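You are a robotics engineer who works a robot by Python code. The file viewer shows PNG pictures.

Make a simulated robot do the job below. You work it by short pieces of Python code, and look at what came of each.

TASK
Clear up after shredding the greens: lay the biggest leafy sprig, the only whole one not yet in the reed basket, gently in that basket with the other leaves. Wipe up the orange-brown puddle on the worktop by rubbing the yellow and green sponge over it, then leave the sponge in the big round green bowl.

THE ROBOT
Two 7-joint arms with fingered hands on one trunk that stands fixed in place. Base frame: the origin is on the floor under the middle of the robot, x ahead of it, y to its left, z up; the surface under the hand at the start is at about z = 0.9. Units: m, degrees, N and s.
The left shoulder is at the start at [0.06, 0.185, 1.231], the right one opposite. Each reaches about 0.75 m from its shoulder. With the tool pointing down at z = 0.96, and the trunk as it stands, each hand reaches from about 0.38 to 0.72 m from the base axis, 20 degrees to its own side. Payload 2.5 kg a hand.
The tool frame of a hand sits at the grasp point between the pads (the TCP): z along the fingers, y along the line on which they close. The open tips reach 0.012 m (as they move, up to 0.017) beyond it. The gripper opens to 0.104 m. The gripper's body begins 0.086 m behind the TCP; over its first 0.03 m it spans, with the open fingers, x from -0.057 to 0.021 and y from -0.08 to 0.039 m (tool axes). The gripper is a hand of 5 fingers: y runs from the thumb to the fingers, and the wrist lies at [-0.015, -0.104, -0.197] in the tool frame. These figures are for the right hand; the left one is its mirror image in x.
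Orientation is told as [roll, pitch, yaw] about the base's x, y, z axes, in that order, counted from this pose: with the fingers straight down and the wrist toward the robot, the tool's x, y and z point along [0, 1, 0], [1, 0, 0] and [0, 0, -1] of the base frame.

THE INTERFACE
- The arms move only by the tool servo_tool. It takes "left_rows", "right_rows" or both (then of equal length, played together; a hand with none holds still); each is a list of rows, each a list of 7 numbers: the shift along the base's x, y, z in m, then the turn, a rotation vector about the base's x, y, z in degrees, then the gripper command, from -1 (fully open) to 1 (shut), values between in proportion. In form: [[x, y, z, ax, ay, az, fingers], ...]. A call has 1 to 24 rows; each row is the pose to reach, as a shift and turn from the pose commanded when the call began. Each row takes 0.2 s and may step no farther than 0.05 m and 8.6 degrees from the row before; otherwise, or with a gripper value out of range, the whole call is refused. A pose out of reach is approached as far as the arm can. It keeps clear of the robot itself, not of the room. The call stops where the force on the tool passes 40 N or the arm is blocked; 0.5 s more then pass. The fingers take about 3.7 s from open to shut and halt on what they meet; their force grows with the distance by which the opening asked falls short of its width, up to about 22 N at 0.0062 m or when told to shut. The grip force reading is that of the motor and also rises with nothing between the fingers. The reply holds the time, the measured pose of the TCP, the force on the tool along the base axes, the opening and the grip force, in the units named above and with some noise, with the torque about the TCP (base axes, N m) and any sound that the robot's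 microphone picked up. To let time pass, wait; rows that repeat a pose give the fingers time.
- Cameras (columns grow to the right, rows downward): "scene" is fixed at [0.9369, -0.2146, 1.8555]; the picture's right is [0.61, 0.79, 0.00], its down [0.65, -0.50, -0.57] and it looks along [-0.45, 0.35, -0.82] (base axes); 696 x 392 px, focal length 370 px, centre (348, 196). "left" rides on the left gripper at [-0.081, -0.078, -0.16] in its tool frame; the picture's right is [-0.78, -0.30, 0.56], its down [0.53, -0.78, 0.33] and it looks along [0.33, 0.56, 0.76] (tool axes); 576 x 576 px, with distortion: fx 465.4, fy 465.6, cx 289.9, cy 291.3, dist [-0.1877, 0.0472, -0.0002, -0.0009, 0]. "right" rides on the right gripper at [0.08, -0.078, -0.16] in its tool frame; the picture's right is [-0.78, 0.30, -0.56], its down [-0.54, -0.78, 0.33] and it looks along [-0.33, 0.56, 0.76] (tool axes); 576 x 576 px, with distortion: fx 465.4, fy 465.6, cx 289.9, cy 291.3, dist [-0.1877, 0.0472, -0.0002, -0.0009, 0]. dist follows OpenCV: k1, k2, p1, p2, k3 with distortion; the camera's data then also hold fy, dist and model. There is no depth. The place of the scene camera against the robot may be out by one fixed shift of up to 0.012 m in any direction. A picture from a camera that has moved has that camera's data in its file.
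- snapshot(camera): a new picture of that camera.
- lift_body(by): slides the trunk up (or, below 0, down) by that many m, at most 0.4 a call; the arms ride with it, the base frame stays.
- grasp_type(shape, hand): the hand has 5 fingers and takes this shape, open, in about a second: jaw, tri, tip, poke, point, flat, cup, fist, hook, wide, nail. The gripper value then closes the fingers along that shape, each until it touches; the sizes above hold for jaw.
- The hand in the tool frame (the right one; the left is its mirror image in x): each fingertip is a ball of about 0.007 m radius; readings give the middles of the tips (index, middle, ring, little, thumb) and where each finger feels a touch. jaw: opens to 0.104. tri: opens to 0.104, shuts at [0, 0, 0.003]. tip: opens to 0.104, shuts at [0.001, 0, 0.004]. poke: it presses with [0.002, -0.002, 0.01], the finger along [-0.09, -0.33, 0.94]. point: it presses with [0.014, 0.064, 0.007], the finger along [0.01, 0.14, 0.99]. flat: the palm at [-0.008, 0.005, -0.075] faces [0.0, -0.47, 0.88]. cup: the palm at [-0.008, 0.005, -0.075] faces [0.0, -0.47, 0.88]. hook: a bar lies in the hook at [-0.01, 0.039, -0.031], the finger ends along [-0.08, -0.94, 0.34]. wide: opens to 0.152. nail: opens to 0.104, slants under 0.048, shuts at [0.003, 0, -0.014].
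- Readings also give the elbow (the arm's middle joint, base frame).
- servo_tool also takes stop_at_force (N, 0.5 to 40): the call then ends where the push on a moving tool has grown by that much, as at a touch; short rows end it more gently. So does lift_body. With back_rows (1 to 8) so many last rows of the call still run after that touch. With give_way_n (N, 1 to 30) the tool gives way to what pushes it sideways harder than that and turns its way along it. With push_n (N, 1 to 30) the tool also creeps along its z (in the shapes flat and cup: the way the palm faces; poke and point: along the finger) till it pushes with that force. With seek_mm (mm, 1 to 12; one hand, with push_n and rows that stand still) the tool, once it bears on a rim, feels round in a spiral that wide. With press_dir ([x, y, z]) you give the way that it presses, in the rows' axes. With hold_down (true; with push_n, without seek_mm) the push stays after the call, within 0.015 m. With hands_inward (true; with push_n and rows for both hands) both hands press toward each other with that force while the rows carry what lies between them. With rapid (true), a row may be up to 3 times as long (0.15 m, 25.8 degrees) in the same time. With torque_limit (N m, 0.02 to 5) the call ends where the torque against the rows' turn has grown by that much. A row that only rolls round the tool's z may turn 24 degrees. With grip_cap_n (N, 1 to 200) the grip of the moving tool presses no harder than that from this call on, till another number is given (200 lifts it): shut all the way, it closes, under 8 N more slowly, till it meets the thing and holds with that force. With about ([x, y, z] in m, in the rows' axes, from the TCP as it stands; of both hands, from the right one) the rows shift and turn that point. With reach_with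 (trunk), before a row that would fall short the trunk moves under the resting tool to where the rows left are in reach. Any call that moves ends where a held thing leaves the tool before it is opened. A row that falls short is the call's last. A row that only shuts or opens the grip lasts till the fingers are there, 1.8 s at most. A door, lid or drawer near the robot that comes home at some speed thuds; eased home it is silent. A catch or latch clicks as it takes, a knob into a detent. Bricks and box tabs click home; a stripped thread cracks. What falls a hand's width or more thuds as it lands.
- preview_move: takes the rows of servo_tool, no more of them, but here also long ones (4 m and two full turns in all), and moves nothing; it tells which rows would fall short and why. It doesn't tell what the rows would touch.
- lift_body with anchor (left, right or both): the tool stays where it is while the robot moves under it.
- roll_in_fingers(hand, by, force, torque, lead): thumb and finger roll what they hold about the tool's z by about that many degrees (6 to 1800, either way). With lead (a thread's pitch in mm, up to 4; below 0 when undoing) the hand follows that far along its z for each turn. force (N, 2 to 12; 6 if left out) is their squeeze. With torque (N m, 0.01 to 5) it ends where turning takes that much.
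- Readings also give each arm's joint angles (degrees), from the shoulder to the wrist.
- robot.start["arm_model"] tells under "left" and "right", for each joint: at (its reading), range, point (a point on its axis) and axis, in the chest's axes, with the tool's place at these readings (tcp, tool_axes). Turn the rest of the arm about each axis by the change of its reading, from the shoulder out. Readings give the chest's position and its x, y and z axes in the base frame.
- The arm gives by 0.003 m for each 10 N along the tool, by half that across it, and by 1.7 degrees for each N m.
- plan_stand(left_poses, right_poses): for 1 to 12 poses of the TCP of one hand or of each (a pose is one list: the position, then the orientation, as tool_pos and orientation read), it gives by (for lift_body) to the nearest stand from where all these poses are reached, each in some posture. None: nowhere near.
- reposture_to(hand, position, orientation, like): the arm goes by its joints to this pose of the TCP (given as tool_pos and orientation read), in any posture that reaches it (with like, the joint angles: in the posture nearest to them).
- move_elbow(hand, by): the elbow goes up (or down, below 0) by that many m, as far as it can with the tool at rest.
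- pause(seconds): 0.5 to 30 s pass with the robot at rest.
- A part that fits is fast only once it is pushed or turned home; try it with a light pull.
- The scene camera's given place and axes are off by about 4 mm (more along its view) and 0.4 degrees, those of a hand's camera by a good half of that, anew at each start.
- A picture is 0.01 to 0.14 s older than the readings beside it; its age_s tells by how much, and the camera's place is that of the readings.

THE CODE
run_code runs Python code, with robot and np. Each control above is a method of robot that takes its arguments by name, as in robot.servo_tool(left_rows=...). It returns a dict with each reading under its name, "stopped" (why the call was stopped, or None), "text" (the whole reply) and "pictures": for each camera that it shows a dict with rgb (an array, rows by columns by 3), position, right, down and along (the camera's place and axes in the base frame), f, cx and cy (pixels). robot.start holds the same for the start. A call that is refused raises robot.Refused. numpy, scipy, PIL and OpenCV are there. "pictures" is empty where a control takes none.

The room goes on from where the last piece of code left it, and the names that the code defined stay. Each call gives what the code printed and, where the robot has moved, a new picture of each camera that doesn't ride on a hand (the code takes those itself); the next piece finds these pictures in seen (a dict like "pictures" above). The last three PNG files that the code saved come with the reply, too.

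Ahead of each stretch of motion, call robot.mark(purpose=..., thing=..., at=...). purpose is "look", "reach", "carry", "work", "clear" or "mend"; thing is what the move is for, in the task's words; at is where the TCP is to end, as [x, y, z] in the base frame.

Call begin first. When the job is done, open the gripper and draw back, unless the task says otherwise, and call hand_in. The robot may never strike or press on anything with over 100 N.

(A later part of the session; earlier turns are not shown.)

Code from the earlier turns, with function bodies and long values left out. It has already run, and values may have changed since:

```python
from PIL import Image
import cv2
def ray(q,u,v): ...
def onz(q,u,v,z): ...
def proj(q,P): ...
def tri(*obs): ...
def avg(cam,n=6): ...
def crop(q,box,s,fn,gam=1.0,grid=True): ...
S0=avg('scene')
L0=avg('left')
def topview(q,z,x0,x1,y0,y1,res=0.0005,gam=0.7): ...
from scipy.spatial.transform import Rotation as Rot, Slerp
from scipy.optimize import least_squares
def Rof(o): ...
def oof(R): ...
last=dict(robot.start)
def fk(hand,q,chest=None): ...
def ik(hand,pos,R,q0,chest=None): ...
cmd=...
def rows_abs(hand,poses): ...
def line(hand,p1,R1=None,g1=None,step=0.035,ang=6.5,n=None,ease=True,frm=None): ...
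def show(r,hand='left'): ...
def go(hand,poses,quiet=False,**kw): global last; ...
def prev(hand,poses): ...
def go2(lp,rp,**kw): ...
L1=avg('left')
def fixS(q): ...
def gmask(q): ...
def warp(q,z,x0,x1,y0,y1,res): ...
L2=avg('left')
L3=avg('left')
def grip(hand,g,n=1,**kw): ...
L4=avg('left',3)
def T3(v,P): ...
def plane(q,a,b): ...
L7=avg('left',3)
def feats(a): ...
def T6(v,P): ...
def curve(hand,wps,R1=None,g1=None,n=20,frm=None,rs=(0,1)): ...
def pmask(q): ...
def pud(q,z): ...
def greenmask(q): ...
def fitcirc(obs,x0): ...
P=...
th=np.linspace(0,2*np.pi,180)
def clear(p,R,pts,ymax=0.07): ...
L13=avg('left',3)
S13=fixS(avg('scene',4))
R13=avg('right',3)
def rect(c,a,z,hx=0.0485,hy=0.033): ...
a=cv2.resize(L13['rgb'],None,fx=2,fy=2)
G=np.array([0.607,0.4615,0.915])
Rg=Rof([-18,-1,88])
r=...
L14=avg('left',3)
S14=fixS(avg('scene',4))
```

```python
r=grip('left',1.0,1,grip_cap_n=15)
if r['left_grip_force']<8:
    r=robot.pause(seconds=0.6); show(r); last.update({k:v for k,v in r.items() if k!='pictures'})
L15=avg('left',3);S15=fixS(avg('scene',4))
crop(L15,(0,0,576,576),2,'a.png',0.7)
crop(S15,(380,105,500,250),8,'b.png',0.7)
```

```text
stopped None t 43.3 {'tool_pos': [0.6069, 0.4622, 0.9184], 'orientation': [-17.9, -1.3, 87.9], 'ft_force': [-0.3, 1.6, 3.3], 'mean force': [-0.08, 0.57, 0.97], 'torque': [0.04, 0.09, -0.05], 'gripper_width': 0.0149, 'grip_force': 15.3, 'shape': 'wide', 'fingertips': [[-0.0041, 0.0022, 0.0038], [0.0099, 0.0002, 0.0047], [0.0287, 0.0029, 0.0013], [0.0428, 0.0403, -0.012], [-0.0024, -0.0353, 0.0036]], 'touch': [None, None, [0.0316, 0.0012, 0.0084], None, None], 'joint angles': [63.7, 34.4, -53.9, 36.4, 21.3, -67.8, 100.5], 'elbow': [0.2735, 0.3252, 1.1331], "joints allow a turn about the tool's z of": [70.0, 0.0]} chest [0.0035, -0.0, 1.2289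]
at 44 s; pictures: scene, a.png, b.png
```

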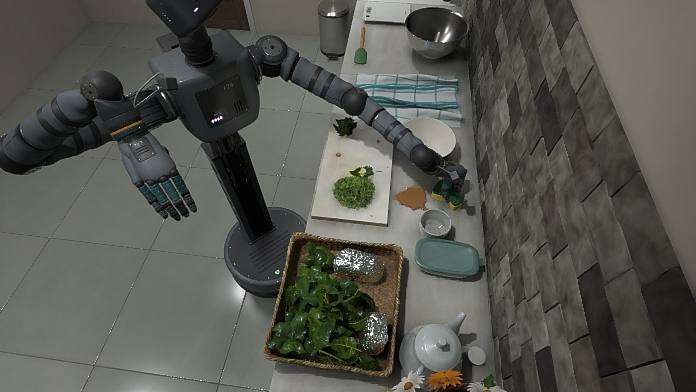

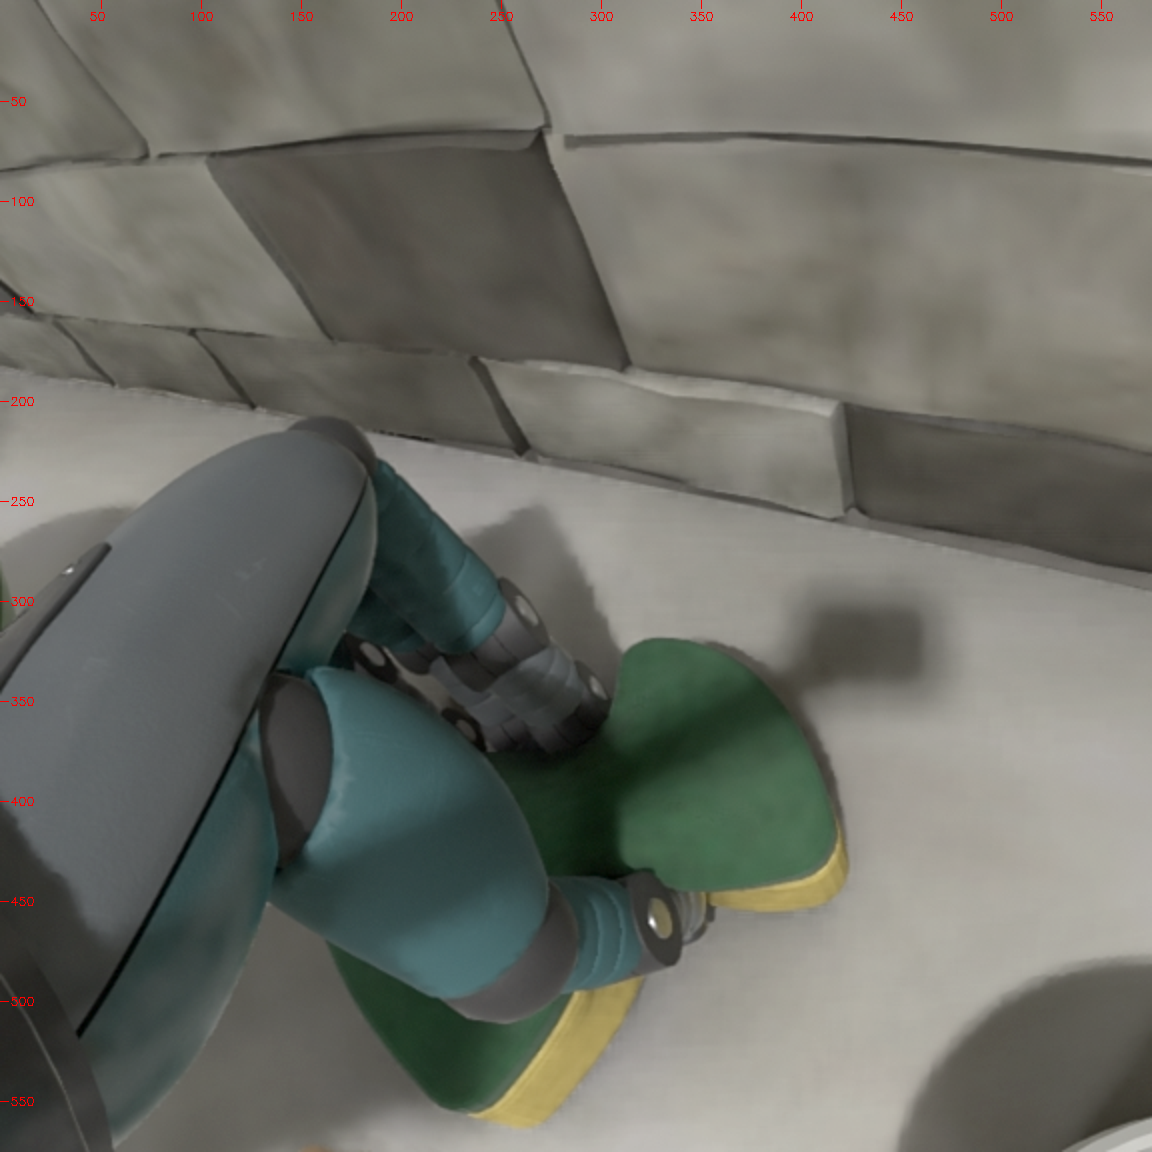

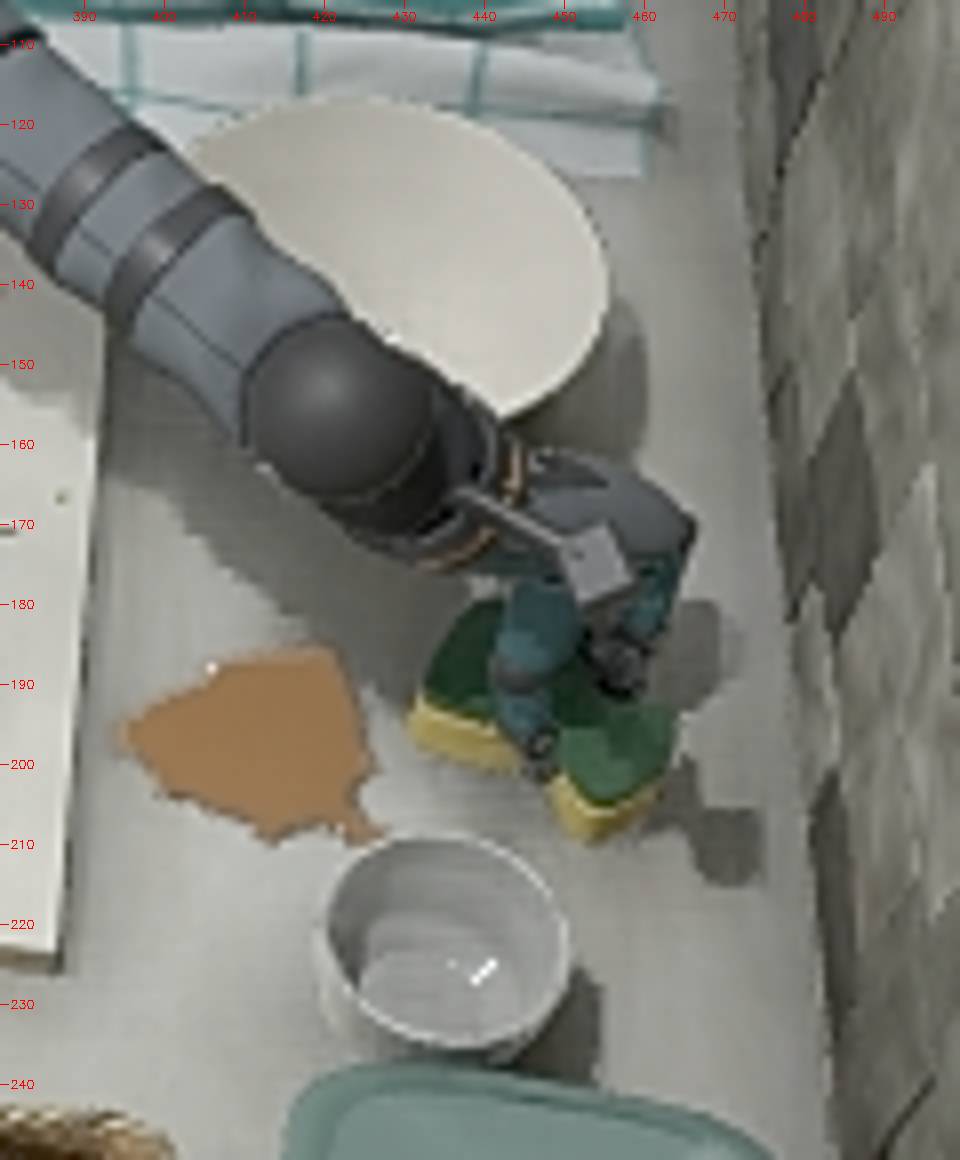

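```python
print(tri((L13,293,301),(L14,260,224)),tri((L13,426,331),(L14,423,254)),tri((L13,426,331),(L14,423,254),(L0,291.5,230),(L4,90,141)))
for z in (0.924,0.927,0.93,0.933):
    print(z,'L14',[onz(L14,*uv,z)[:2].round(4).tolist() for uv in [(230,326),(310,282),(350,296),(396,368),(385,410),(330,444),(173,476)]])
    print(z,'L13',[onz(L13,*uv,z)[:2].round(4).tolist() for uv in [(270,400),(340,361),(372,367),(408,423),(400,461),(360,484),(248,512)]])
print(r['text'])
S15=fixS(avg('scene',4))
ims=[topview(q,0.895,0.44,0.72,0.26,0.54,0.0004,0.7) for q in (S14,S15)]
Image.fromarray(np.hstack(ims)).save('a.png')
```

```text
(array([0.6169, 0.5621, 0.9064]), [0.0, 0.0]) (array([0.6818, 0.4946, 0.911 ]), [0.0006, 0.0006]) (array([0.6808, 0.4965, 0.9115]), [0.0027, 0.0018, 0.004, 0.0034])
0.924 L14 [[0.5879, 0.4967], [0.6286, 0.4993], [0.6415, 0.4837], [0.6444, 0.4457], [0.6337, 0.4326], [0.6101, 0.4296], [0.5461, 0.4427]]
0.924 L13 [[0.5807, 0.4944], [0.6277, 0.4968], [0.6425, 0.4843], [0.6453, 0.4461], [0.6324, 0.4301], [0.6087, 0.4285], [0.5471, 0.4399]]
0.927 L14 [[0.5887, 0.4946], [0.6287, 0.4972], [0.6413, 0.4818], [0.6442, 0.4445], [0.6337, 0.4317], [0.6105, 0.4287], [0.5476, 0.4416]]
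0.927 L13 [[0.5813, 0.493], [0.6277, 0.4953], [0.6423, 0.483], [0.6451, 0.4453], [0.6324, 0.4294], [0.609, 0.4279], [0.5481, 0.4391]]
0.93 L14 [[0.5894, 0.4925], [0.6287, 0.495], [0.6411, 0.48], [0.644, 0.4433], [0.6336, 0.4307], [0.6108, 0.4278], [0.5491, 0.4405]]
0.93 L13 [[0.5819, 0.4916], [0.6278, 0.4939], [0.6422, 0.4817], [0.645, 0.4444], [0.6324, 0.4288], [0.6092, 0.4273], [0.5491, 0.4384]]
0.933 L14 [[0.5902, 0.4905], [0.6288, 0.4929], [0.6409, 0.4782], [0.6438, 0.4422], [0.6336, 0.4298], [0.6112, 0.427], [0.5506, 0.4394]]
0.933 L13 [[0.5825, 0.4902], [0.6278, 0.4925], [0.6421, 0.4804], [0.6448, 0.4436], [0.6324, 0.4282], [0.6095, 0.4267], [0.5501, 0.4376]]
clock: 43.3
left_tool_pos: [0.6069, 0.4622, 0.9184]
left_orientation: [-17.9, -1.3, 87.9]
left_ft_force: [-0.3, 1.6, 3.3]
left_mean force: [-0.08, 0.57, 0.97]
left_torque: [0.04, 0.09, -0.05]
left_gripper_width: 0.0149
left_grip_force: 15.3
left_shape: wide
left_fingertips: [[-0.0041, 0.0022, 0.0038], [0.0099, 0.0002, 0.0047], [0.0287, 0.0029, 0.0013], [0.0428, 0.0403, -0.012], [-0.0024, -0.0353, 0.0036]]
left_touch: [-, -, [0.0316, 0.0012, 0.0084], -, -]
left_joint angles: [63.7, 34.4, -53.9, 36.4, 21.3, -67.8, 100.5]
left_elbow: [0.2735, 0.3252, 1.1331]
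right_tool_pos: [0.3695, -0.2122, 1.2503]
right_orientation: [0.1, 0.2, 0.0]
right_ft_force: [-0.5, 0.2, 0.4]
right_mean force: [0.08, -0.11, 0.0]
right_torque: [0.02, -0.02, 0.04]
right_gripper_width: 0.1038
right_grip_force: 0.1
right_shape: jaw
right_fingertips: [[0.0061, 0.0579, 0.0027], [-0.0119, 0.0586, 0.004], [-0.028, 0.0594, 0.0006], [-0.0435, 0.0571, -0.0186], [-0.0003, -0.059, 0.0028]]
right_joint angles: [133.7, 65.1, -85.2, 119.2, -82.3, 98.0, -125.3]
right_elbow: [0.1533, -0.4212, 1.3201]
left joints allow a turn about the tool's z of: [70.0, 0.0]
trunk travel left (down, up): [-0.783, 0.067]
chest position: [0.0035, -0.0, 1.2289]
chest axes: [[1.0, 0.0, -0.0032], [0.0, 1.0, -0.0001], [0.0032, 0.0001, 1.0]]
at 44 s; pictures: a.png
```

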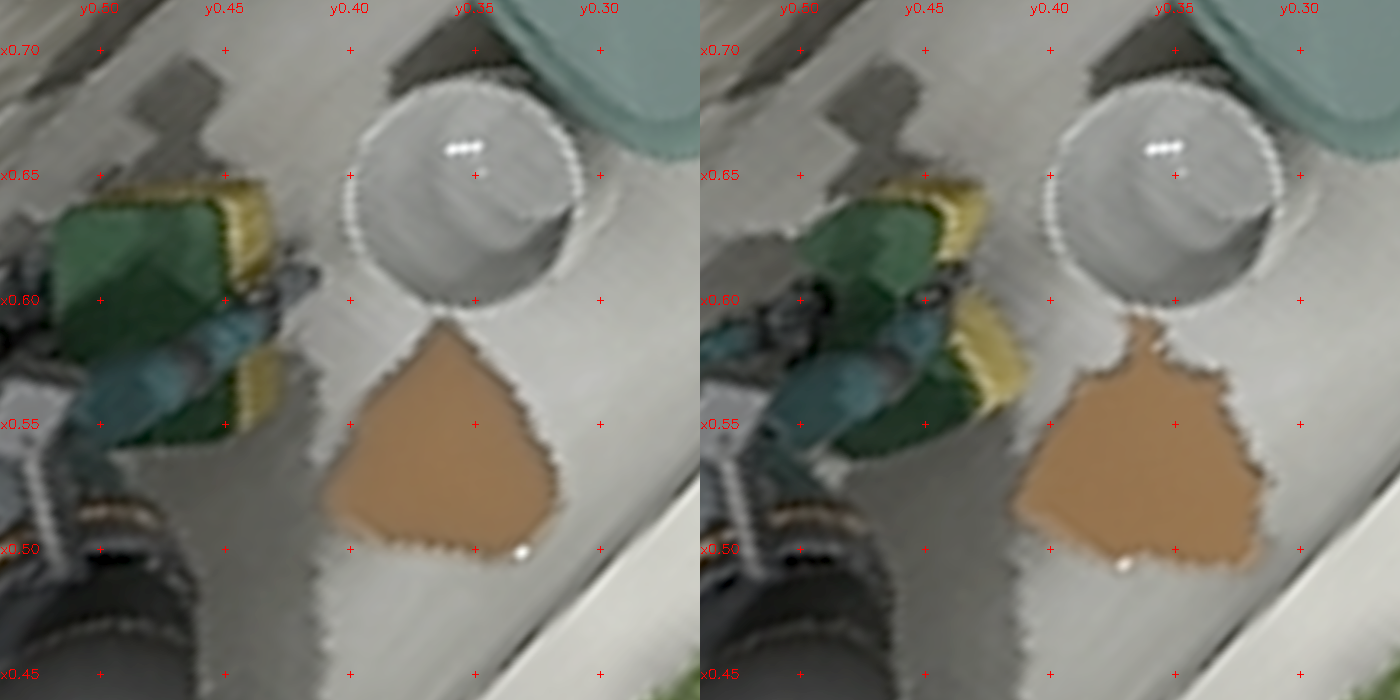

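```python
G2=np.array([0.607,0.455,0.9235])
robot.mark(purpose='mend',thing='yellow and green sponge',at=G2.tolist())
p0,R,_=cmd['left']
r=go('left',[(p0,R,-0.1)])
L16=avg('left',3);S16=fixS(avg('scene',4))
crop(L16,(0,0,576,576),2,'a.png',0.7)
crop(S16,(380,105,500,250),8,'b.png',0.7)
```

```text
stopped None t 44.7 {'tool_pos': [0.6075, 0.4622, 0.9167], 'orientation': [-18.1, -0.9, 87.9], 'ft_force': [0.2, -0.5, -0.1], 'mean force': [-0.12, -0.06, 1.92], 'torque': [0.01, 0.01, 0.03], 'gripper_width': 0.0821, 'grip_force': 0.1, 'shape': 'wide', 'fingertips': [[-0.0059, 0.0492, 0.0038], [0.0105, 0.049, 0.0045], [0.0273, 0.0508, -0.0002], [0.0421, 0.046, -0.0142], [0.0006, -0.0495, 0.0038]], 'joint angles': [63.5, 34.4, -53.7, 36.3, 21.5, -67.4, 100.7], 'elbow': [0.2735, 0.3252, 1.1331], "joints allow a turn about the tool's z of": [70.0, 0.0]} chest [0.004, 0.0001, 1.2288]
at 45 s; pictures: scene, a.png, b.png
```

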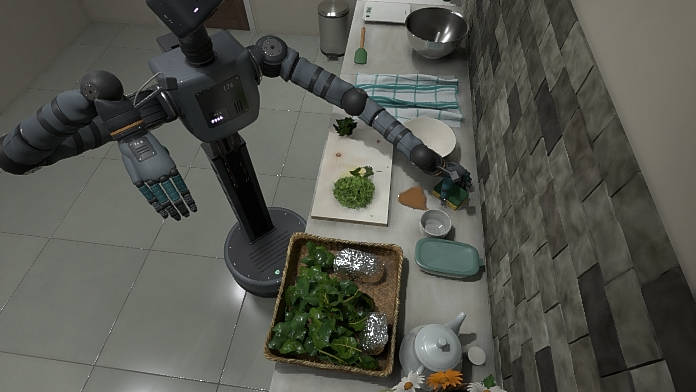

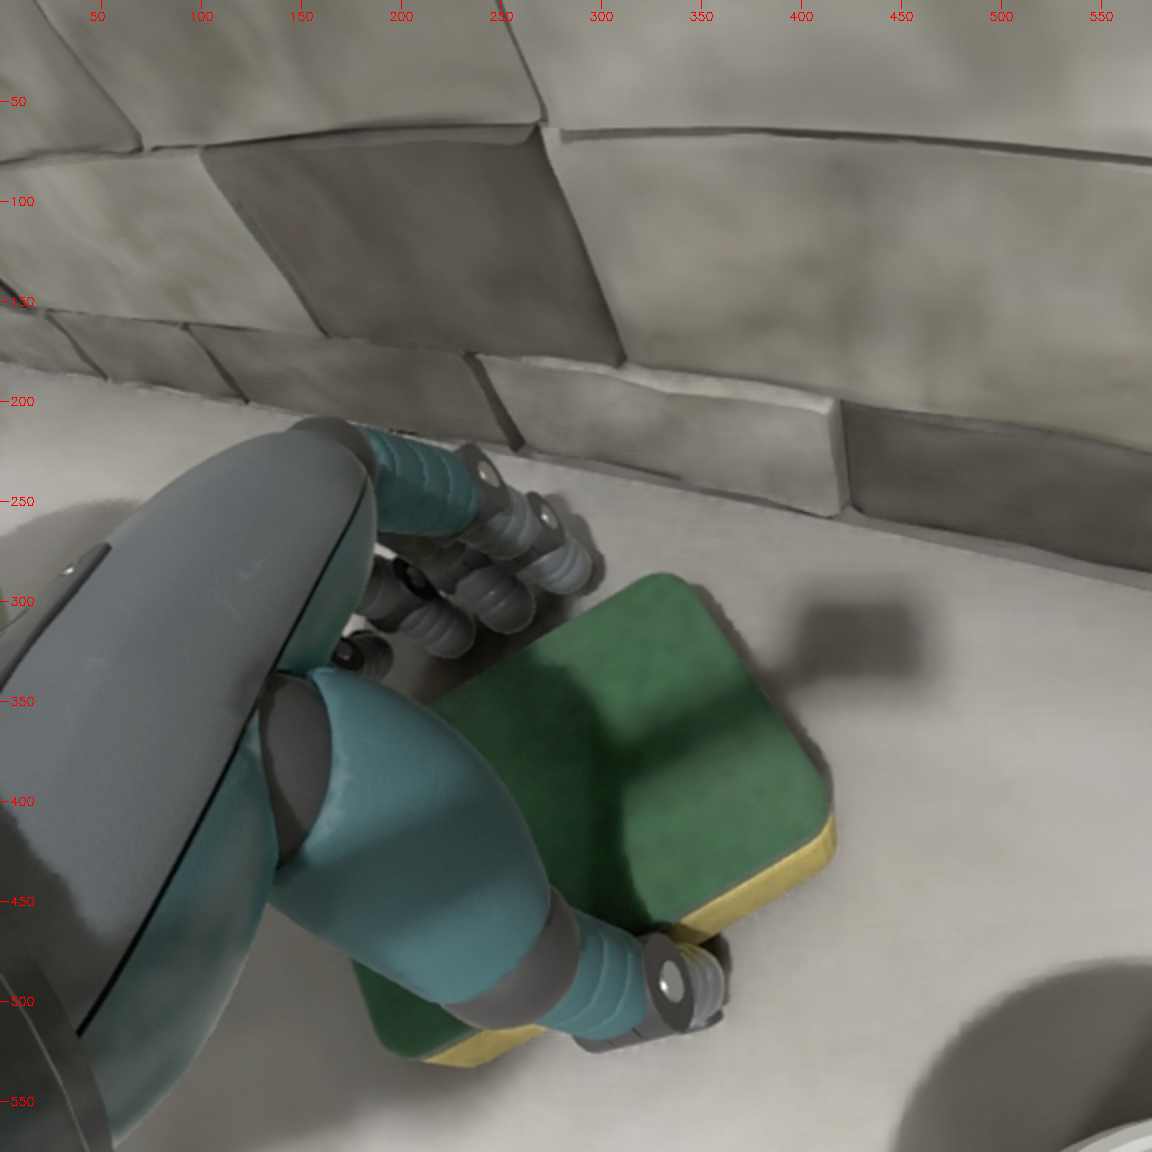

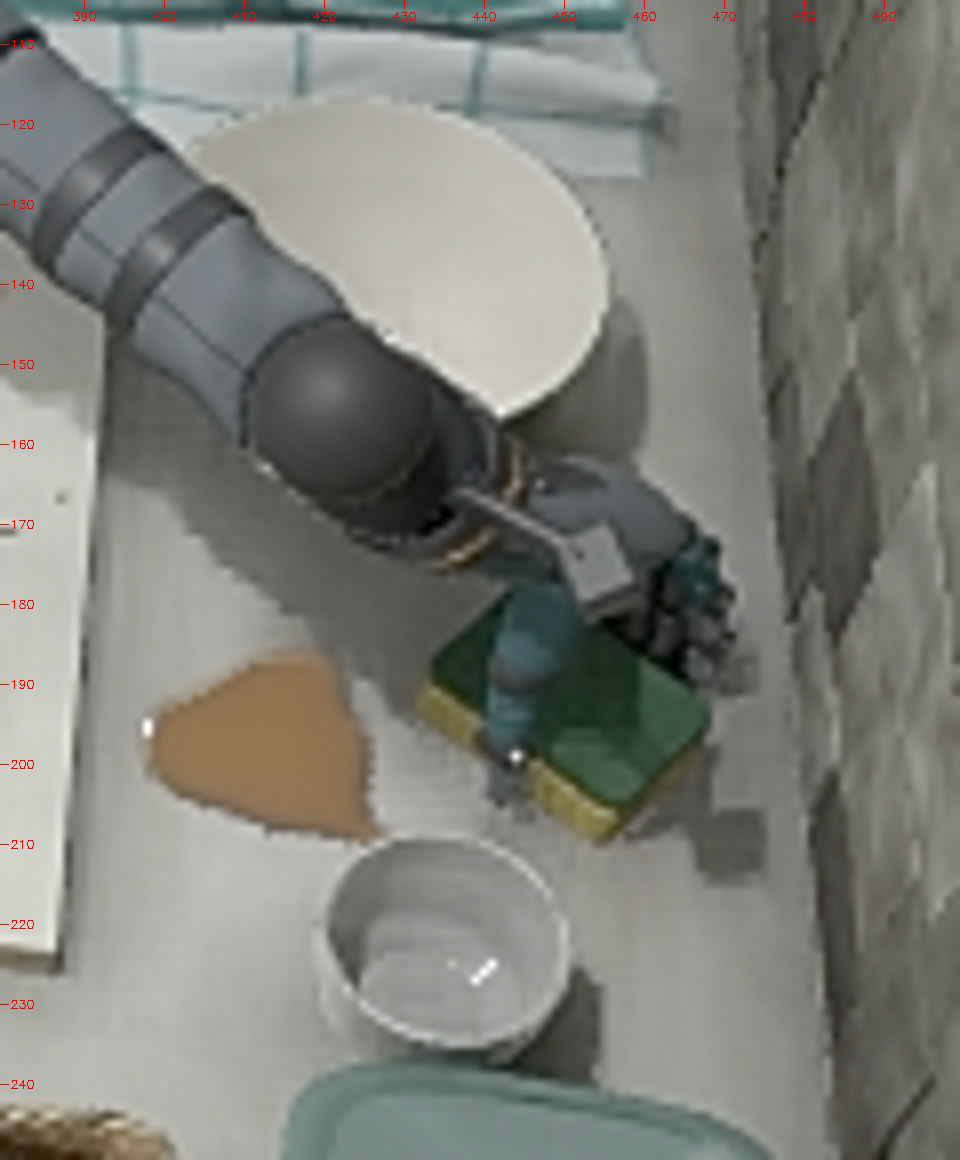

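```python
G2=np.array([0.607,0.4545,0.9235])
P=line('left',G2,g1=0.0,n=2,ease=False); P.append((P[-1][0],P[-1][1],0.5))
r=go('left',P,grip_cap_n=8)
if r['left_gripper_width']>0.043:
    r=robot.pause(seconds=0.6); show(r); last.update({k:v for k,v in r.items() if k!='pictures'})
L17=avg('left',3);S17=fixS(avg('scene',4))
crop(L17,(0,0,576,576),2,'a.png',0.7)
crop(S17,(380,105,500,250),8,'b.png',0.7)
```

```text
stopped None t 46.8 {'tool_pos': [0.6076, 0.4549, 0.9259], 'orientation': [-18.1, -0.9, 87.9], 'ft_force': [0.3, -1.0, 1.3], 'torque': [0.03, -0.01, -0.04], 'gripper_width': 0.0444, 'grip_force': 8.2, 'shape': 'wide', 'fingertips': [[-0.0063, 0.0292, 0.0042], [0.0111, 0.0288, 0.0044], [0.0287, 0.027, -0.0001], [0.043, 0.0273, -0.0125], [-0.0016, -0.0294, 0.0031]], 'joint angles': [63.3, 35.4, -53.5, 40.4, 21.4, -70.4, 101.5], 'elbow': [0.273, 0.3278, 1.1361], "joints allow a turn about the tool's z of": [70.0, -10.0]} chest [0.004, -0.0, 1.2289]
stopped None t 47.4 {'tool_pos': [0.6074, 0.4551, 0.9262], 'orientation': [-18.1, -0.9, 87.9], 'ft_force': [-0.4, 0.6, 0.6], 'mean force': [-0.15, -0.02, 0.92], 'torque': [0.02, 0.0, 0.0], 'gripper_width': 0.0384, 'grip_force': 5.9, 'shape': 'wide', 'fingertips': [[-0.0062, 0.0249, 0.004], [0.01, 0.0267, 0.003], [0.0283, 0.0239, 0.0009], [0.0427, 0.0242, -0.0119], [-0.001, -0.0266, 0.0032]], 'joint angles': [63.3, 35.4, -53.5, 40.4, 21.4, -70.4, 101.5], 'elbow': [0.273, 0.3278, 1.1361]} chest [0.0038, 0.0001, 1.2289]
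at 47 s; pictures: scene, a.png, b.png
```

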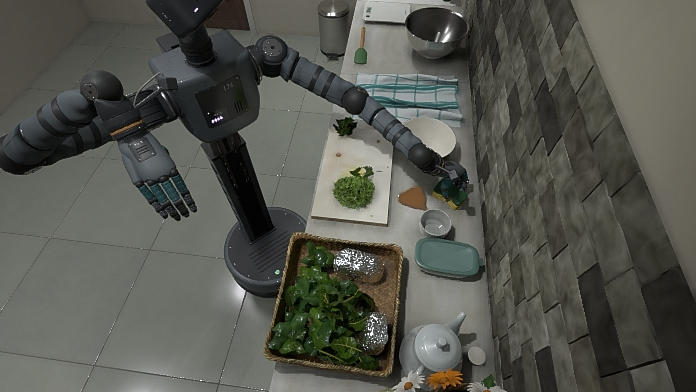

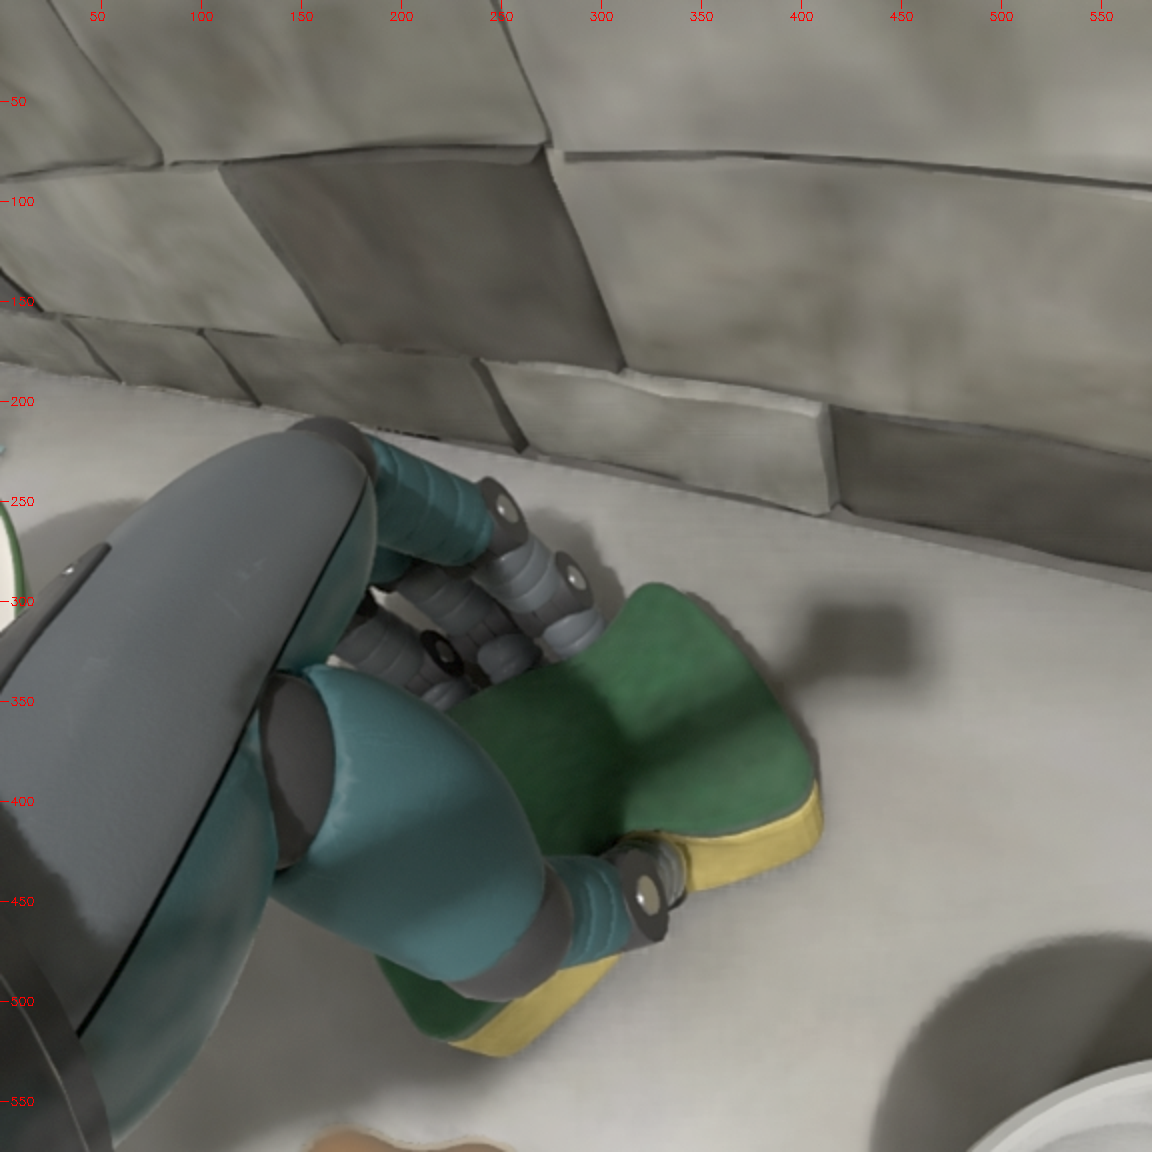

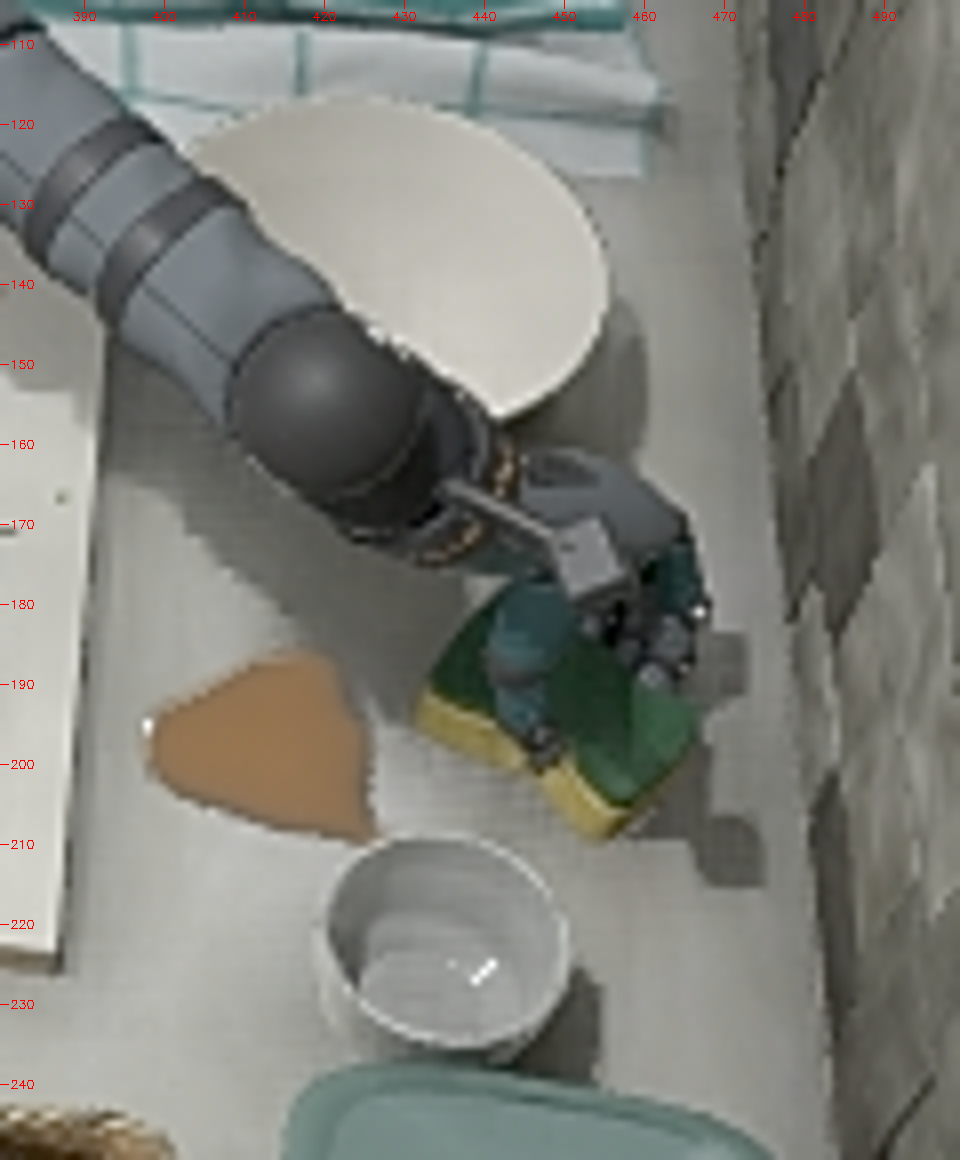

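```python
def adj(q,v):
    q=dict(q); B=np.array([q['right'],q['down'],q['along']]).T
    if 'dist' not in q: q['cx']=348.;q['cy']=196.
    q['position']=np.array(q['position'])+B@v[:3]; B2=B@Rot.from_rotvec(v[3:6]).as_matrix()
    q['right'],q['down'],q['along']=B2.T; return q
tracks=[[(S0,387.2,166.6),(L0,442.5,330.5),(L1,353.5,325.7),(L2,287,303)],
[(S0,371,215.5),(L0,510.5,188.5),(L1,449.3,138),(L2,413.3,66.3),(L7,434.8,95.5)],
[(S0,386.7,223.7),(L0,477.5,173.3),(L1,409.5,121.5),(L2,366.5,54),(L7,388,80)],
[(S0,393.5,131),(L0,390,463.5),(L2,191,527),(L3,122,531)],
[(S0,338,154.5),(L1,540,422),(L2,532,434),(L3,517,423),(L7,553,458)],
[(L13,426,331),(L14,423,254),(L17,418,253),(L0,291.5,230)],
[(L13,293,301),(L14,260,224),(L17,263,225)],
[(S0,381.6,171),(L0,460.5,316.5),(L1,376.5,307),(L2,315.5,278),(L4,264.5,240.5)]]
def outline(q,box,n=24):
    m=np.zeros(q['rgb'].shape[:2],np.uint8); m[box[1]:box[3],box[0]:box[2]]=pmask(q)[box[1]:box[3],box[0]:box[2]]
    c=max(cv2.findContours(m,cv2.RETR_EXTERNAL,cv2.CHAIN_APPROX_NONE)[0],key=len)[:,0]
    return c[np.linspace(0,len(c)-1,n+1).astype(int)[:-1]].astype(float)
pv=[(S0,outline(S0,(394,182,430,212))),(L0,outline(L0,(370,215,450,290))),(L1,outline(L1,(285,185,370,275))),(L4,outline(L4,(170,100,280,210)))]
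def cen(P):
    x,y=P[:,0],P[:,1];c=x*np.roll(y,-1)-np.roll(x,-1)*y
    return np.array([((x+np.roll(x,-1))*c).sum(),((y+np.roll(y,-1))*c).sum()])/(3*c.sum())
bowlobs=[(S0,[(397.3,134),(422,116.3),(455.3,140),(428,158.5),(405,121.5),(447,125),(448,153),(407,151)]),(L0,[(326,288.5),(388,360),(310,445),(251,370),(370,310),(365,423)]),(L17,[(3,255),(13,290)]),(L4,[(55,201.5),(86,226),(15,224)])]
cupobs=[(S0,[(419,221),(434,209),(450.5,222),(436,235.7)]),(L2,[(190,70),(250,13),(263,30),(205,87),(215,32)]),(L17,[(490,570),(530,543),(570,530)]),(L13,[(495,573),(530,556),(570,551)])]
def fun(x):
    A=lambda q: adj(q,x[:6] if 'dist' in q else x[6:12])
    res=[x[:3]/0.003,x[3:6]/0.005,x[6:9]/0.008,x[9:12]/0.008]
    for i,t in enumerate(tracks):
        for q,u,v in t: res.append((proj(A(q),x[22+3*i:25+3*i])-(u,v))/(1.2 if 'dist' in q else 0.4))
    for q,c in pv:
        qa=A(q); res.append((cen(np.array([onz(qa,u,v,0.901) for u,v in c]))-x[12:14])/0.001)
    for obs,v in((bowlobs,x[14:18]),(cupobs,x[18:22])):
        for q,Lp in obs:
            qa=A(q); res.append([(np.linalg.norm(onz(qa,u,w,v[2])[:2]-v[:2])-v[3])/0.0015 for u,w in Lp])
    return np.concatenate(res)
x0=np.r_[np.zeros(12),0.53,0.36,0.42,0.51,0.98,0.095,0.66,0.32,0.955,0.045,np.concatenate([tri(*t)[0] for t in tracks])]
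s=least_squares(fun,x0,loss='soft_l1',x_scale=0.01);X=s.x
print('left',X[:3].round(4),np.degrees(X[3:6]).round(2),'scene',X[6:9].round(4),np.degrees(X[9:12]).round(2),'rms',np.sqrt(np.mean(s.fun**2)))
print('puddle',X[12:14],'bowl',X[14:18],'cup',X[18:22]);print(X[22:].reshape(-1,3).round(4))
def cal(q): return adj(q,X[:6] if 'dist' in q else X[6:12])
for q in (L0,L1,S0):
    PD=pud(cal(q),0.901); U=(PD[:,0]+PD[:,1])/2**.5;V=(PD[:,1]-PD[:,0])/2**.5
    print(PD.min(0),PD.max(0),np.round([U.min(),U.max(),V.min(),V.max()],4))
print([onz(cal(L17),*uv,z)[:2].round(4).tolist() for uv,z in [((328,291),.932),((407,388),.932),((411,420),.903),((345,445),.903),((250,527),.903),((215,520),.932),((189,480),.932),((172,565),.901)]])
```

```text
left [-0.0027 -0.0009 -0.0024] [0.09 0.09 0.11] scene [ 0.0028 -0.0092  0.0017] [-0.03  0.11 -0.02] rms 0.7031396481143553
puddle [0.53220357 0.36242562] bowl [0.41834419 0.51070525 0.98882948 0.09358613] cup [0.65449079 0.32065021 0.95991373 0.04481634]
[[0.3991 0.3685 0.9234]
 [0.5112 0.2062 0.9224]
 [0.5604 0.2253 0.9207]
 [0.2901 0.4935 0.9231]
 [0.2566 0.2737 0.9203]
 [0.681  0.4971 0.9112]
 [0.616  0.5621 0.9103]
 [0.4022 0.3426 0.9236]]
[0.494 0.317] [0.587 0.41 ] [ 0.5848  0.6725 -0.1612 -0.0728]
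[0.493 0.317] [0.586 0.41 ] [ 0.5834  0.6718 -0.1598 -0.0721]
[0.494 0.318] [0.584 0.408] [ 0.5869  0.6718 -0.1598 -0.0728]
[[0.6329, 0.4878], [0.6437, 0.4323], [0.6413, 0.4281], [0.6107, 0.4304], [0.5586, 0.4136], [0.556, 0.4153], [0.5495, 0.4343], [0.5168, 0.4103]]
at 47 s; pictures: none, as the robot has not moved
```

```python
BC=X[14:16];rim=np.c_[BC[0]+0.095*np.cos(th),BC[1]+0.095*np.sin(th),np.full(180,X[16])]
CC=X[18:20];crim=np.c_[CC[0]+0.046*np.cos(th),CC[1]+0.046*np.sin(th),np.full(180,X[20])]
def uvp(u,v,z): return np.array([(u-v)/2**.5,(u+v)/2**.5,z])
Rw=Rof([-17,-1,38])
pg=np.array([0.6074,0.4551,0.9262]);Rgm=Rof([-18.1,-0.9,87.9])
SP=(np.array([[0.633,0.490,.902],[0.645,0.43,.902],[0.61,0.43,.902],[0.557,0.412,.902],[0.547,0.47,.902],[0.59,0.48,.902]])-pg)@Rgm
def rep(P):
    for p,R,g in P:
        s=SP@R.T+p
        e=np.concatenate([np.linspace(s[i],s[(i+1)%6],8) for i in range(6)])
        print(p.round(3),'bowl',clear(p,R,rim,0.05).min(),'cup',clear(p,R,crim,0.055).min(),'sp-cup',(np.linalg.norm(e[:,:2]-CC,axis=1).min()-0.046).round(3),'sp-board',(((s[:,0]+s[:,1])/2**.5).min()-0.555).round(3),'v',((s[:,1]-s[:,0])/2**.5).min().round(3),((s[:,1]-s[:,0])/2**.5).max().round(3))
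Pc=curve('left',[uvp(0.745,-0.111,0.945),uvp(0.69,-0.128,0.958),uvp(0.625,-0.128,0.953),uvp(0.604,-0.128,0.936)],Rw,n=12,rs=(0.08,0.85))
rep(Pc);print()
rep([(uvp(u,v,0.922),Rw,0) for u in (0.603,0.64,0.68,0.70) for v in (-0.137,-0.128,-0.119)])
print(prev('left',Pc+[(uvp(0.70,-0.128,0.92),Rw,0.5)]))
rw=np.array(rows_abs('left',Pc));print(np.linalg.norm(np.diff(rw[:,:3],axis=0),axis=1).max(),np.linalg.norm(np.diff(rw[:,3:6],axis=0),axis=1).max())
```

```text
[0.607 0.453 0.932] bowl 0.015 cup 0.039 sp-cup 0.062 sp-board 0.128 v -0.153 -0.055
[0.606 0.45  0.943] bowl 0.019 cup 0.036 sp-cup 0.058 sp-board 0.125 v -0.155 -0.056
[0.603 0.443 0.949] bowl 0.023 cup 0.031 sp-cup 0.048 sp-board 0.119 v -0.158 -0.057
[0.596 0.428 0.954] bowl 0.025 cup 0.027 sp-cup 0.033 sp-board 0.106 v -0.164 -0.06
[0.586 0.41  0.957] bowl 0.027 cup 0.03 sp-cup 0.021 sp-board 0.089 v -0.169 -0.064
[0.575 0.393 0.958] bowl 0.028 cup 0.037 sp-cup 0.02 sp-board 0.073 v -0.172 -0.066
[0.562 0.379 0.957] bowl 0.027 cup 0.04 sp-cup 0.03 sp-board 0.059 v -0.171 -0.067
[0.548 0.366 0.956] bowl 0.027 cup 0.04 sp-cup 0.037 sp-board 0.045 v -0.168 -0.067
[0.536 0.355 0.954] bowl 0.027 cup 0.035 sp-cup 0.039 sp-board 0.034 v -0.164 -0.068
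[0.527 0.346 0.95 ] bowl 0.028 cup 0.035 sp-cup 0.043 sp-board 0.024 v -0.163 -0.069
[0.521 0.34  0.942] bowl 0.027 cup 0.039 sp-cup 0.047 sp-board 0.016 v -0.163 -0.069
[0.518 0.337 0.936] bowl 0.026 cup 0.042 sp-cup 0.05 sp-board 0.01 v -0.163 -0.069

[0.523 0.33  0.922] bowl 0.031 cup 0.038 sp-cup 0.043 sp-board 0.009 v -0.172 -0.078
[0.517 0.336 0.922] bowl 0.023 cup 0.046 sp-cup 0.05 sp-board 0.009 v -0.163 -0.069
[0.511 0.342 0.922] bowl 0.014 cup 0.055 sp-cup 0.058 sp-board 0.009 v -0.154 -0.06
[0.549 0.356 0.922] bowl 0.027 cup 0.031 sp-cup 0.027 sp-board 0.046 v -0.172 -0.078
[0.543 0.362 0.922] bowl 0.018 cup 0.04 sp-cup 0.036 sp-board 0.046 v -0.163 -0.069
[0.537 0.368 0.922] bowl 0.01 cup 0.049 sp-cup 0.045 sp-board 0.046 v -0.154 -0.06
[0.578 0.384 0.922] bowl 0.022 cup 0.036 sp-cup 0.022 sp-board 0.086 v -0.172 -0.078
[0.571 0.39  0.922] bowl 0.013 cup 0.044 sp-cup 0.031 sp-board 0.086 v -0.163 -0.069
[0.565 0.397 0.922] bowl 0.005 cup 0.053 sp-cup 0.04 sp-board 0.086 v -0.154 -0.06
[0.592 0.398 0.922] bowl 0.019 cup 0.038 sp-cup 0.02 sp-board 0.106 v -0.172 -0.078
[0.585 0.404 0.922] bowl 0.011 cup 0.047 sp-cup 0.029 sp-board 0.106 v -0.163 -0.069
[0.579 0.411 0.922] bowl 0.002 cup 0.055 sp-cup 0.038 sp-board 0.106 v -0.154 -0.06
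every row is in reach
left fingertips at the last pose, as now bent (base frame): [[0.609, 0.415, 0.92], [0.6, 0.429, 0.916], [0.588, 0.441, 0.913], [0.577, 0.455, 0.921], [0.565, 0.387, 0.919]]
0.021291980287084608 7.119908811675319
at 47 s; pictures: scene
```

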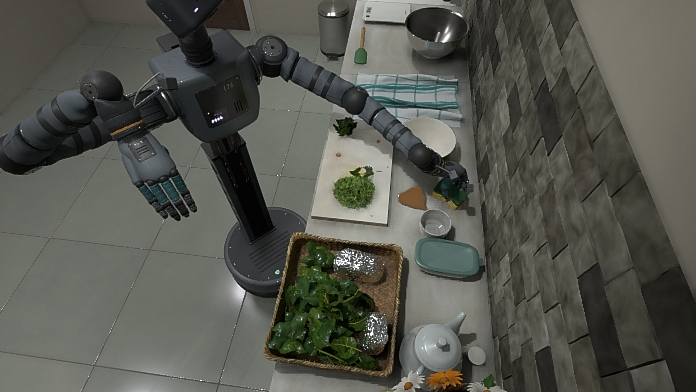

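```python
robot.mark(purpose='carry',thing='yellow and green sponge',at=Pc[-1][0].round(3).tolist())
r=go('left',Pc)
L18=cal(avg('left',3));S18=cal(avg('scene',4))
crop(L18,(0,0,576,576),2,'a.png',0.7)
crop(S18,(360,105,490,250),8,'b.png',0.7)
```

```text
stopped None t 51.0 {'tool_pos': [0.5167, 0.3366, 0.9375], 'orientation': [-17.3, -0.6, 38.3], 'ft_force': [0.6, -0.6, -0.3], 'torque': [-0.02, -0.03, 0.03], 'gripper_width': 0.0384, 'grip_force': 1.4, 'shape': 'wide', 'fingertips': [[-0.0057, 0.0257, 0.0052], [0.0107, 0.0247, 0.005], [0.0278, 0.0205, 0.001], [0.0431, 0.0202, -0.0121], [-0.0002, -0.0327, 0.0029]], 'joint angles': [42.9, 66.8, -52.8, 99.3, 39.4, -58.4, 82.1], 'elbow': [0.149, 0.4271, 1.1482], "joints allow a turn about the tool's z of": [30.0, -110.0]} chest [0.0046, 0.0006, 1.2283]
at 51 s; pictures: scene, a.png, b.png
```

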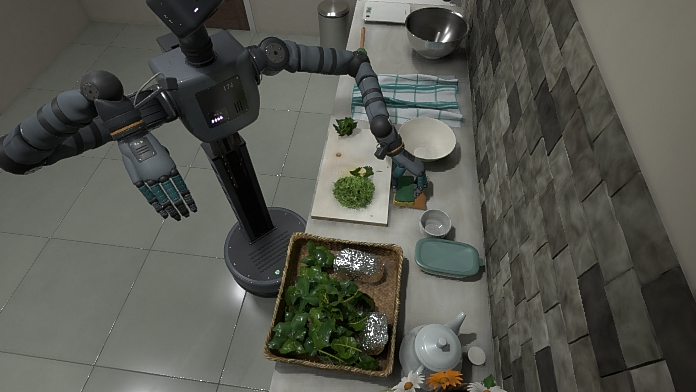

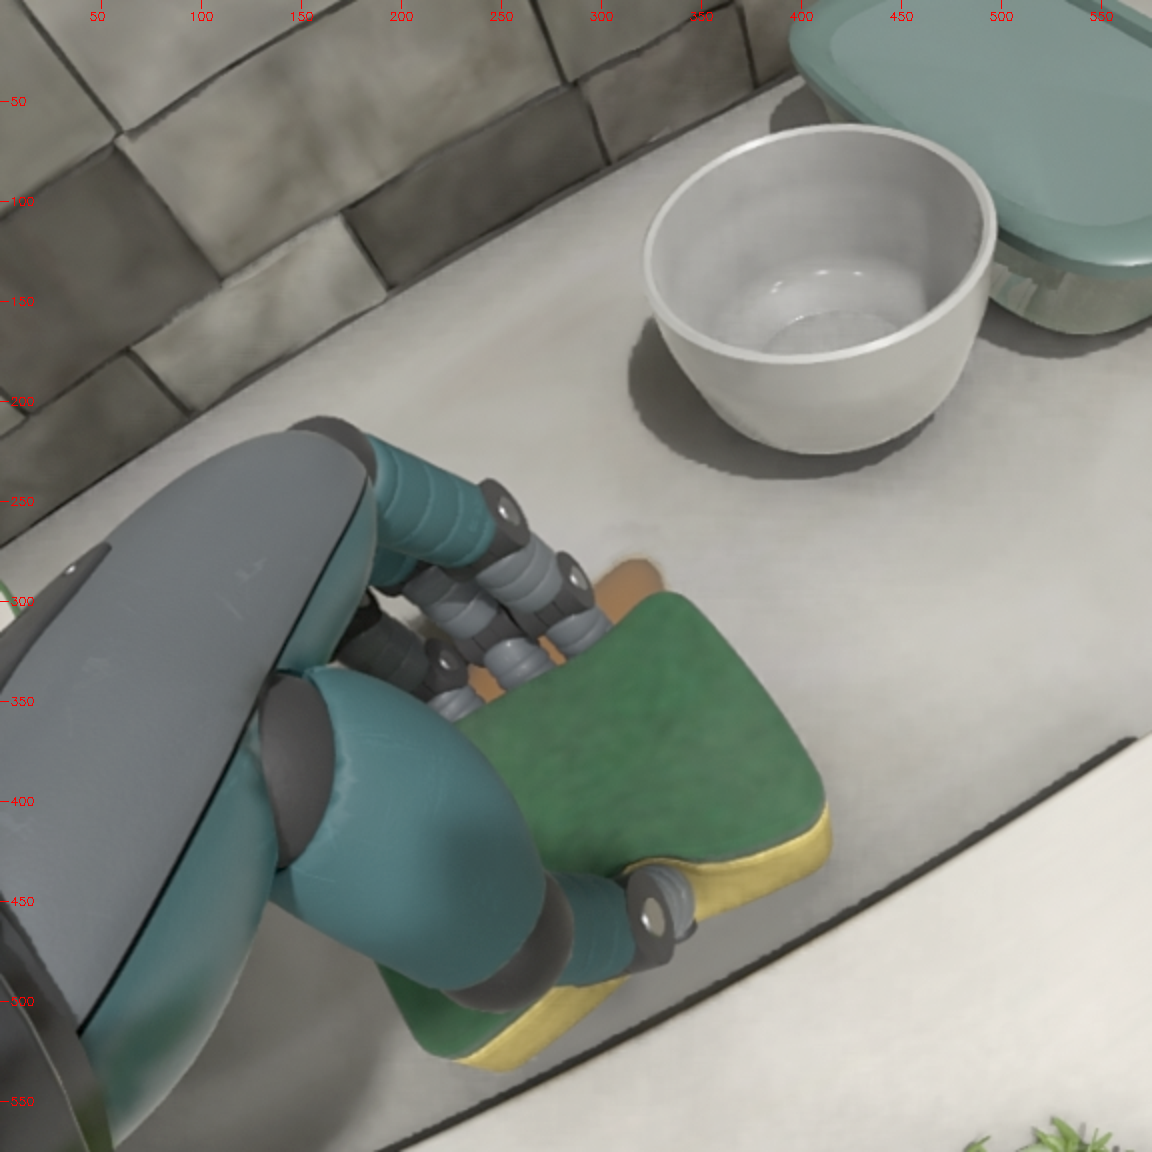

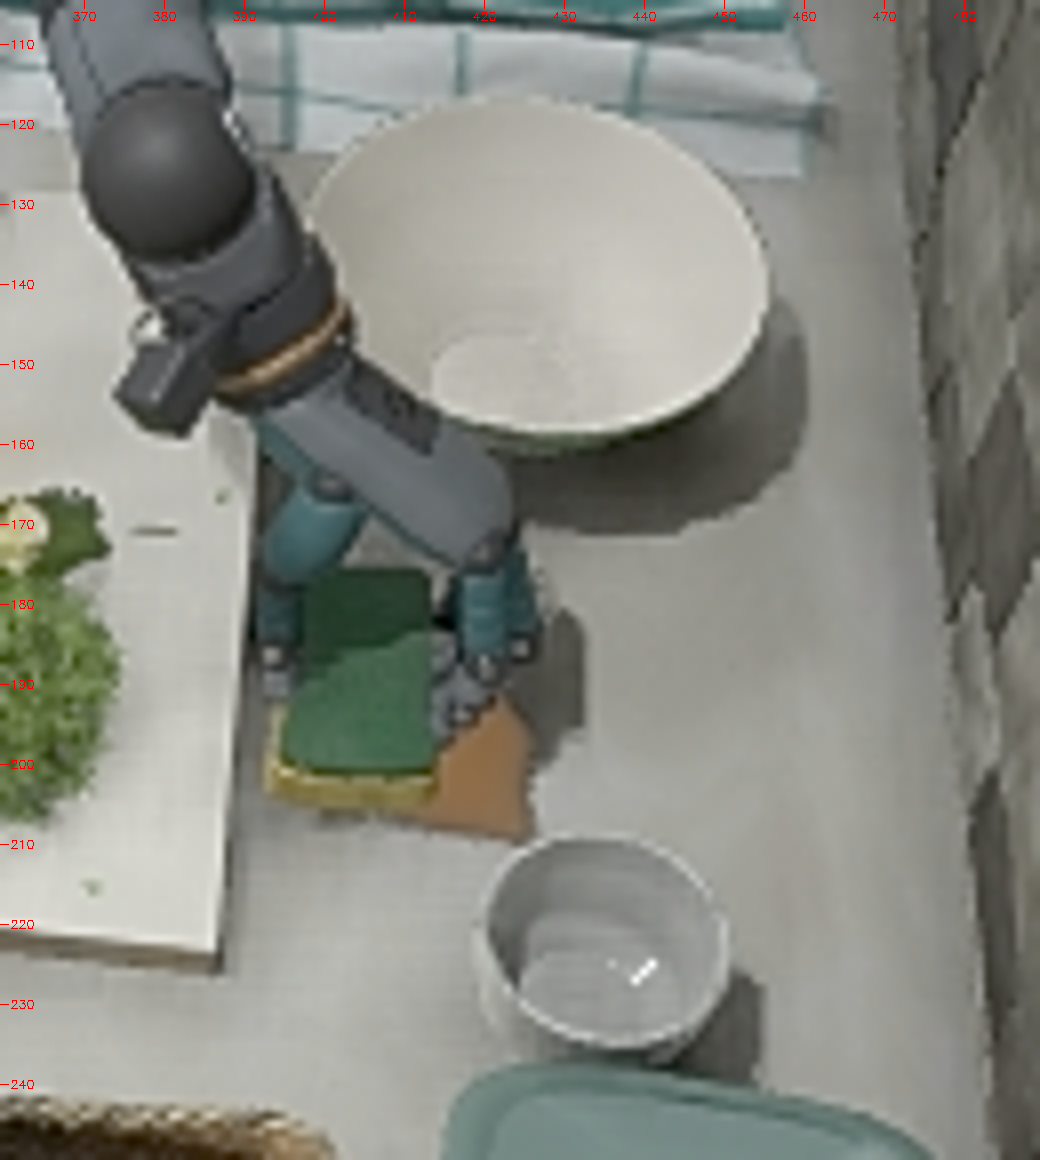

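```python
T=uvp(0.606,-0.129,0.921)
robot.mark(purpose='work',thing='orange-brown puddle',at=T.round(3).tolist())
P=line('left',T,n=6,ease=False); P=[(p,R,1.0) for p,R,g in P]
r=go('left',P,grip_cap_n=6,stop_at_force=5)
L19=cal(avg('left',3));S19=cal(avg('scene',4))
crop(L19,(0,0,576,576),2,'a.png',0.7)
crop(S19,(360,105,490,250),8,'b.png',0.7)
```

```text
stopped None t 52.6 {'tool_pos': [0.5181, 0.3376, 0.9245], 'orientation': [-17.1, -0.8, 38.3], 'ft_force': [-0.4, 0.0, 2.5], 'torque': [0.01, -0.01, 0.01], 'gripper_width': 0.0358, 'grip_force': 5.9, 'shape': 'wide', 'fingertips': [[-0.0052, 0.0237, 0.0037], [0.0103, 0.0241, 0.0035], [0.0278, 0.0205, 0.001], [0.0431, 0.0202, -0.0121], [-0.0006, -0.0277, 0.0033]], 'joint angles': [41.7, 65.5, -53.2, 97.2, 37.9, -56.4, 82.3], 'elbow': [0.1545, 0.423, 1.1409], "joints allow a turn about the tool's z of": [30.0, -110.0]} chest [0.0041, 0.0005, 1.2284]
at 53 s; pictures: scene, a.png, b.png
```

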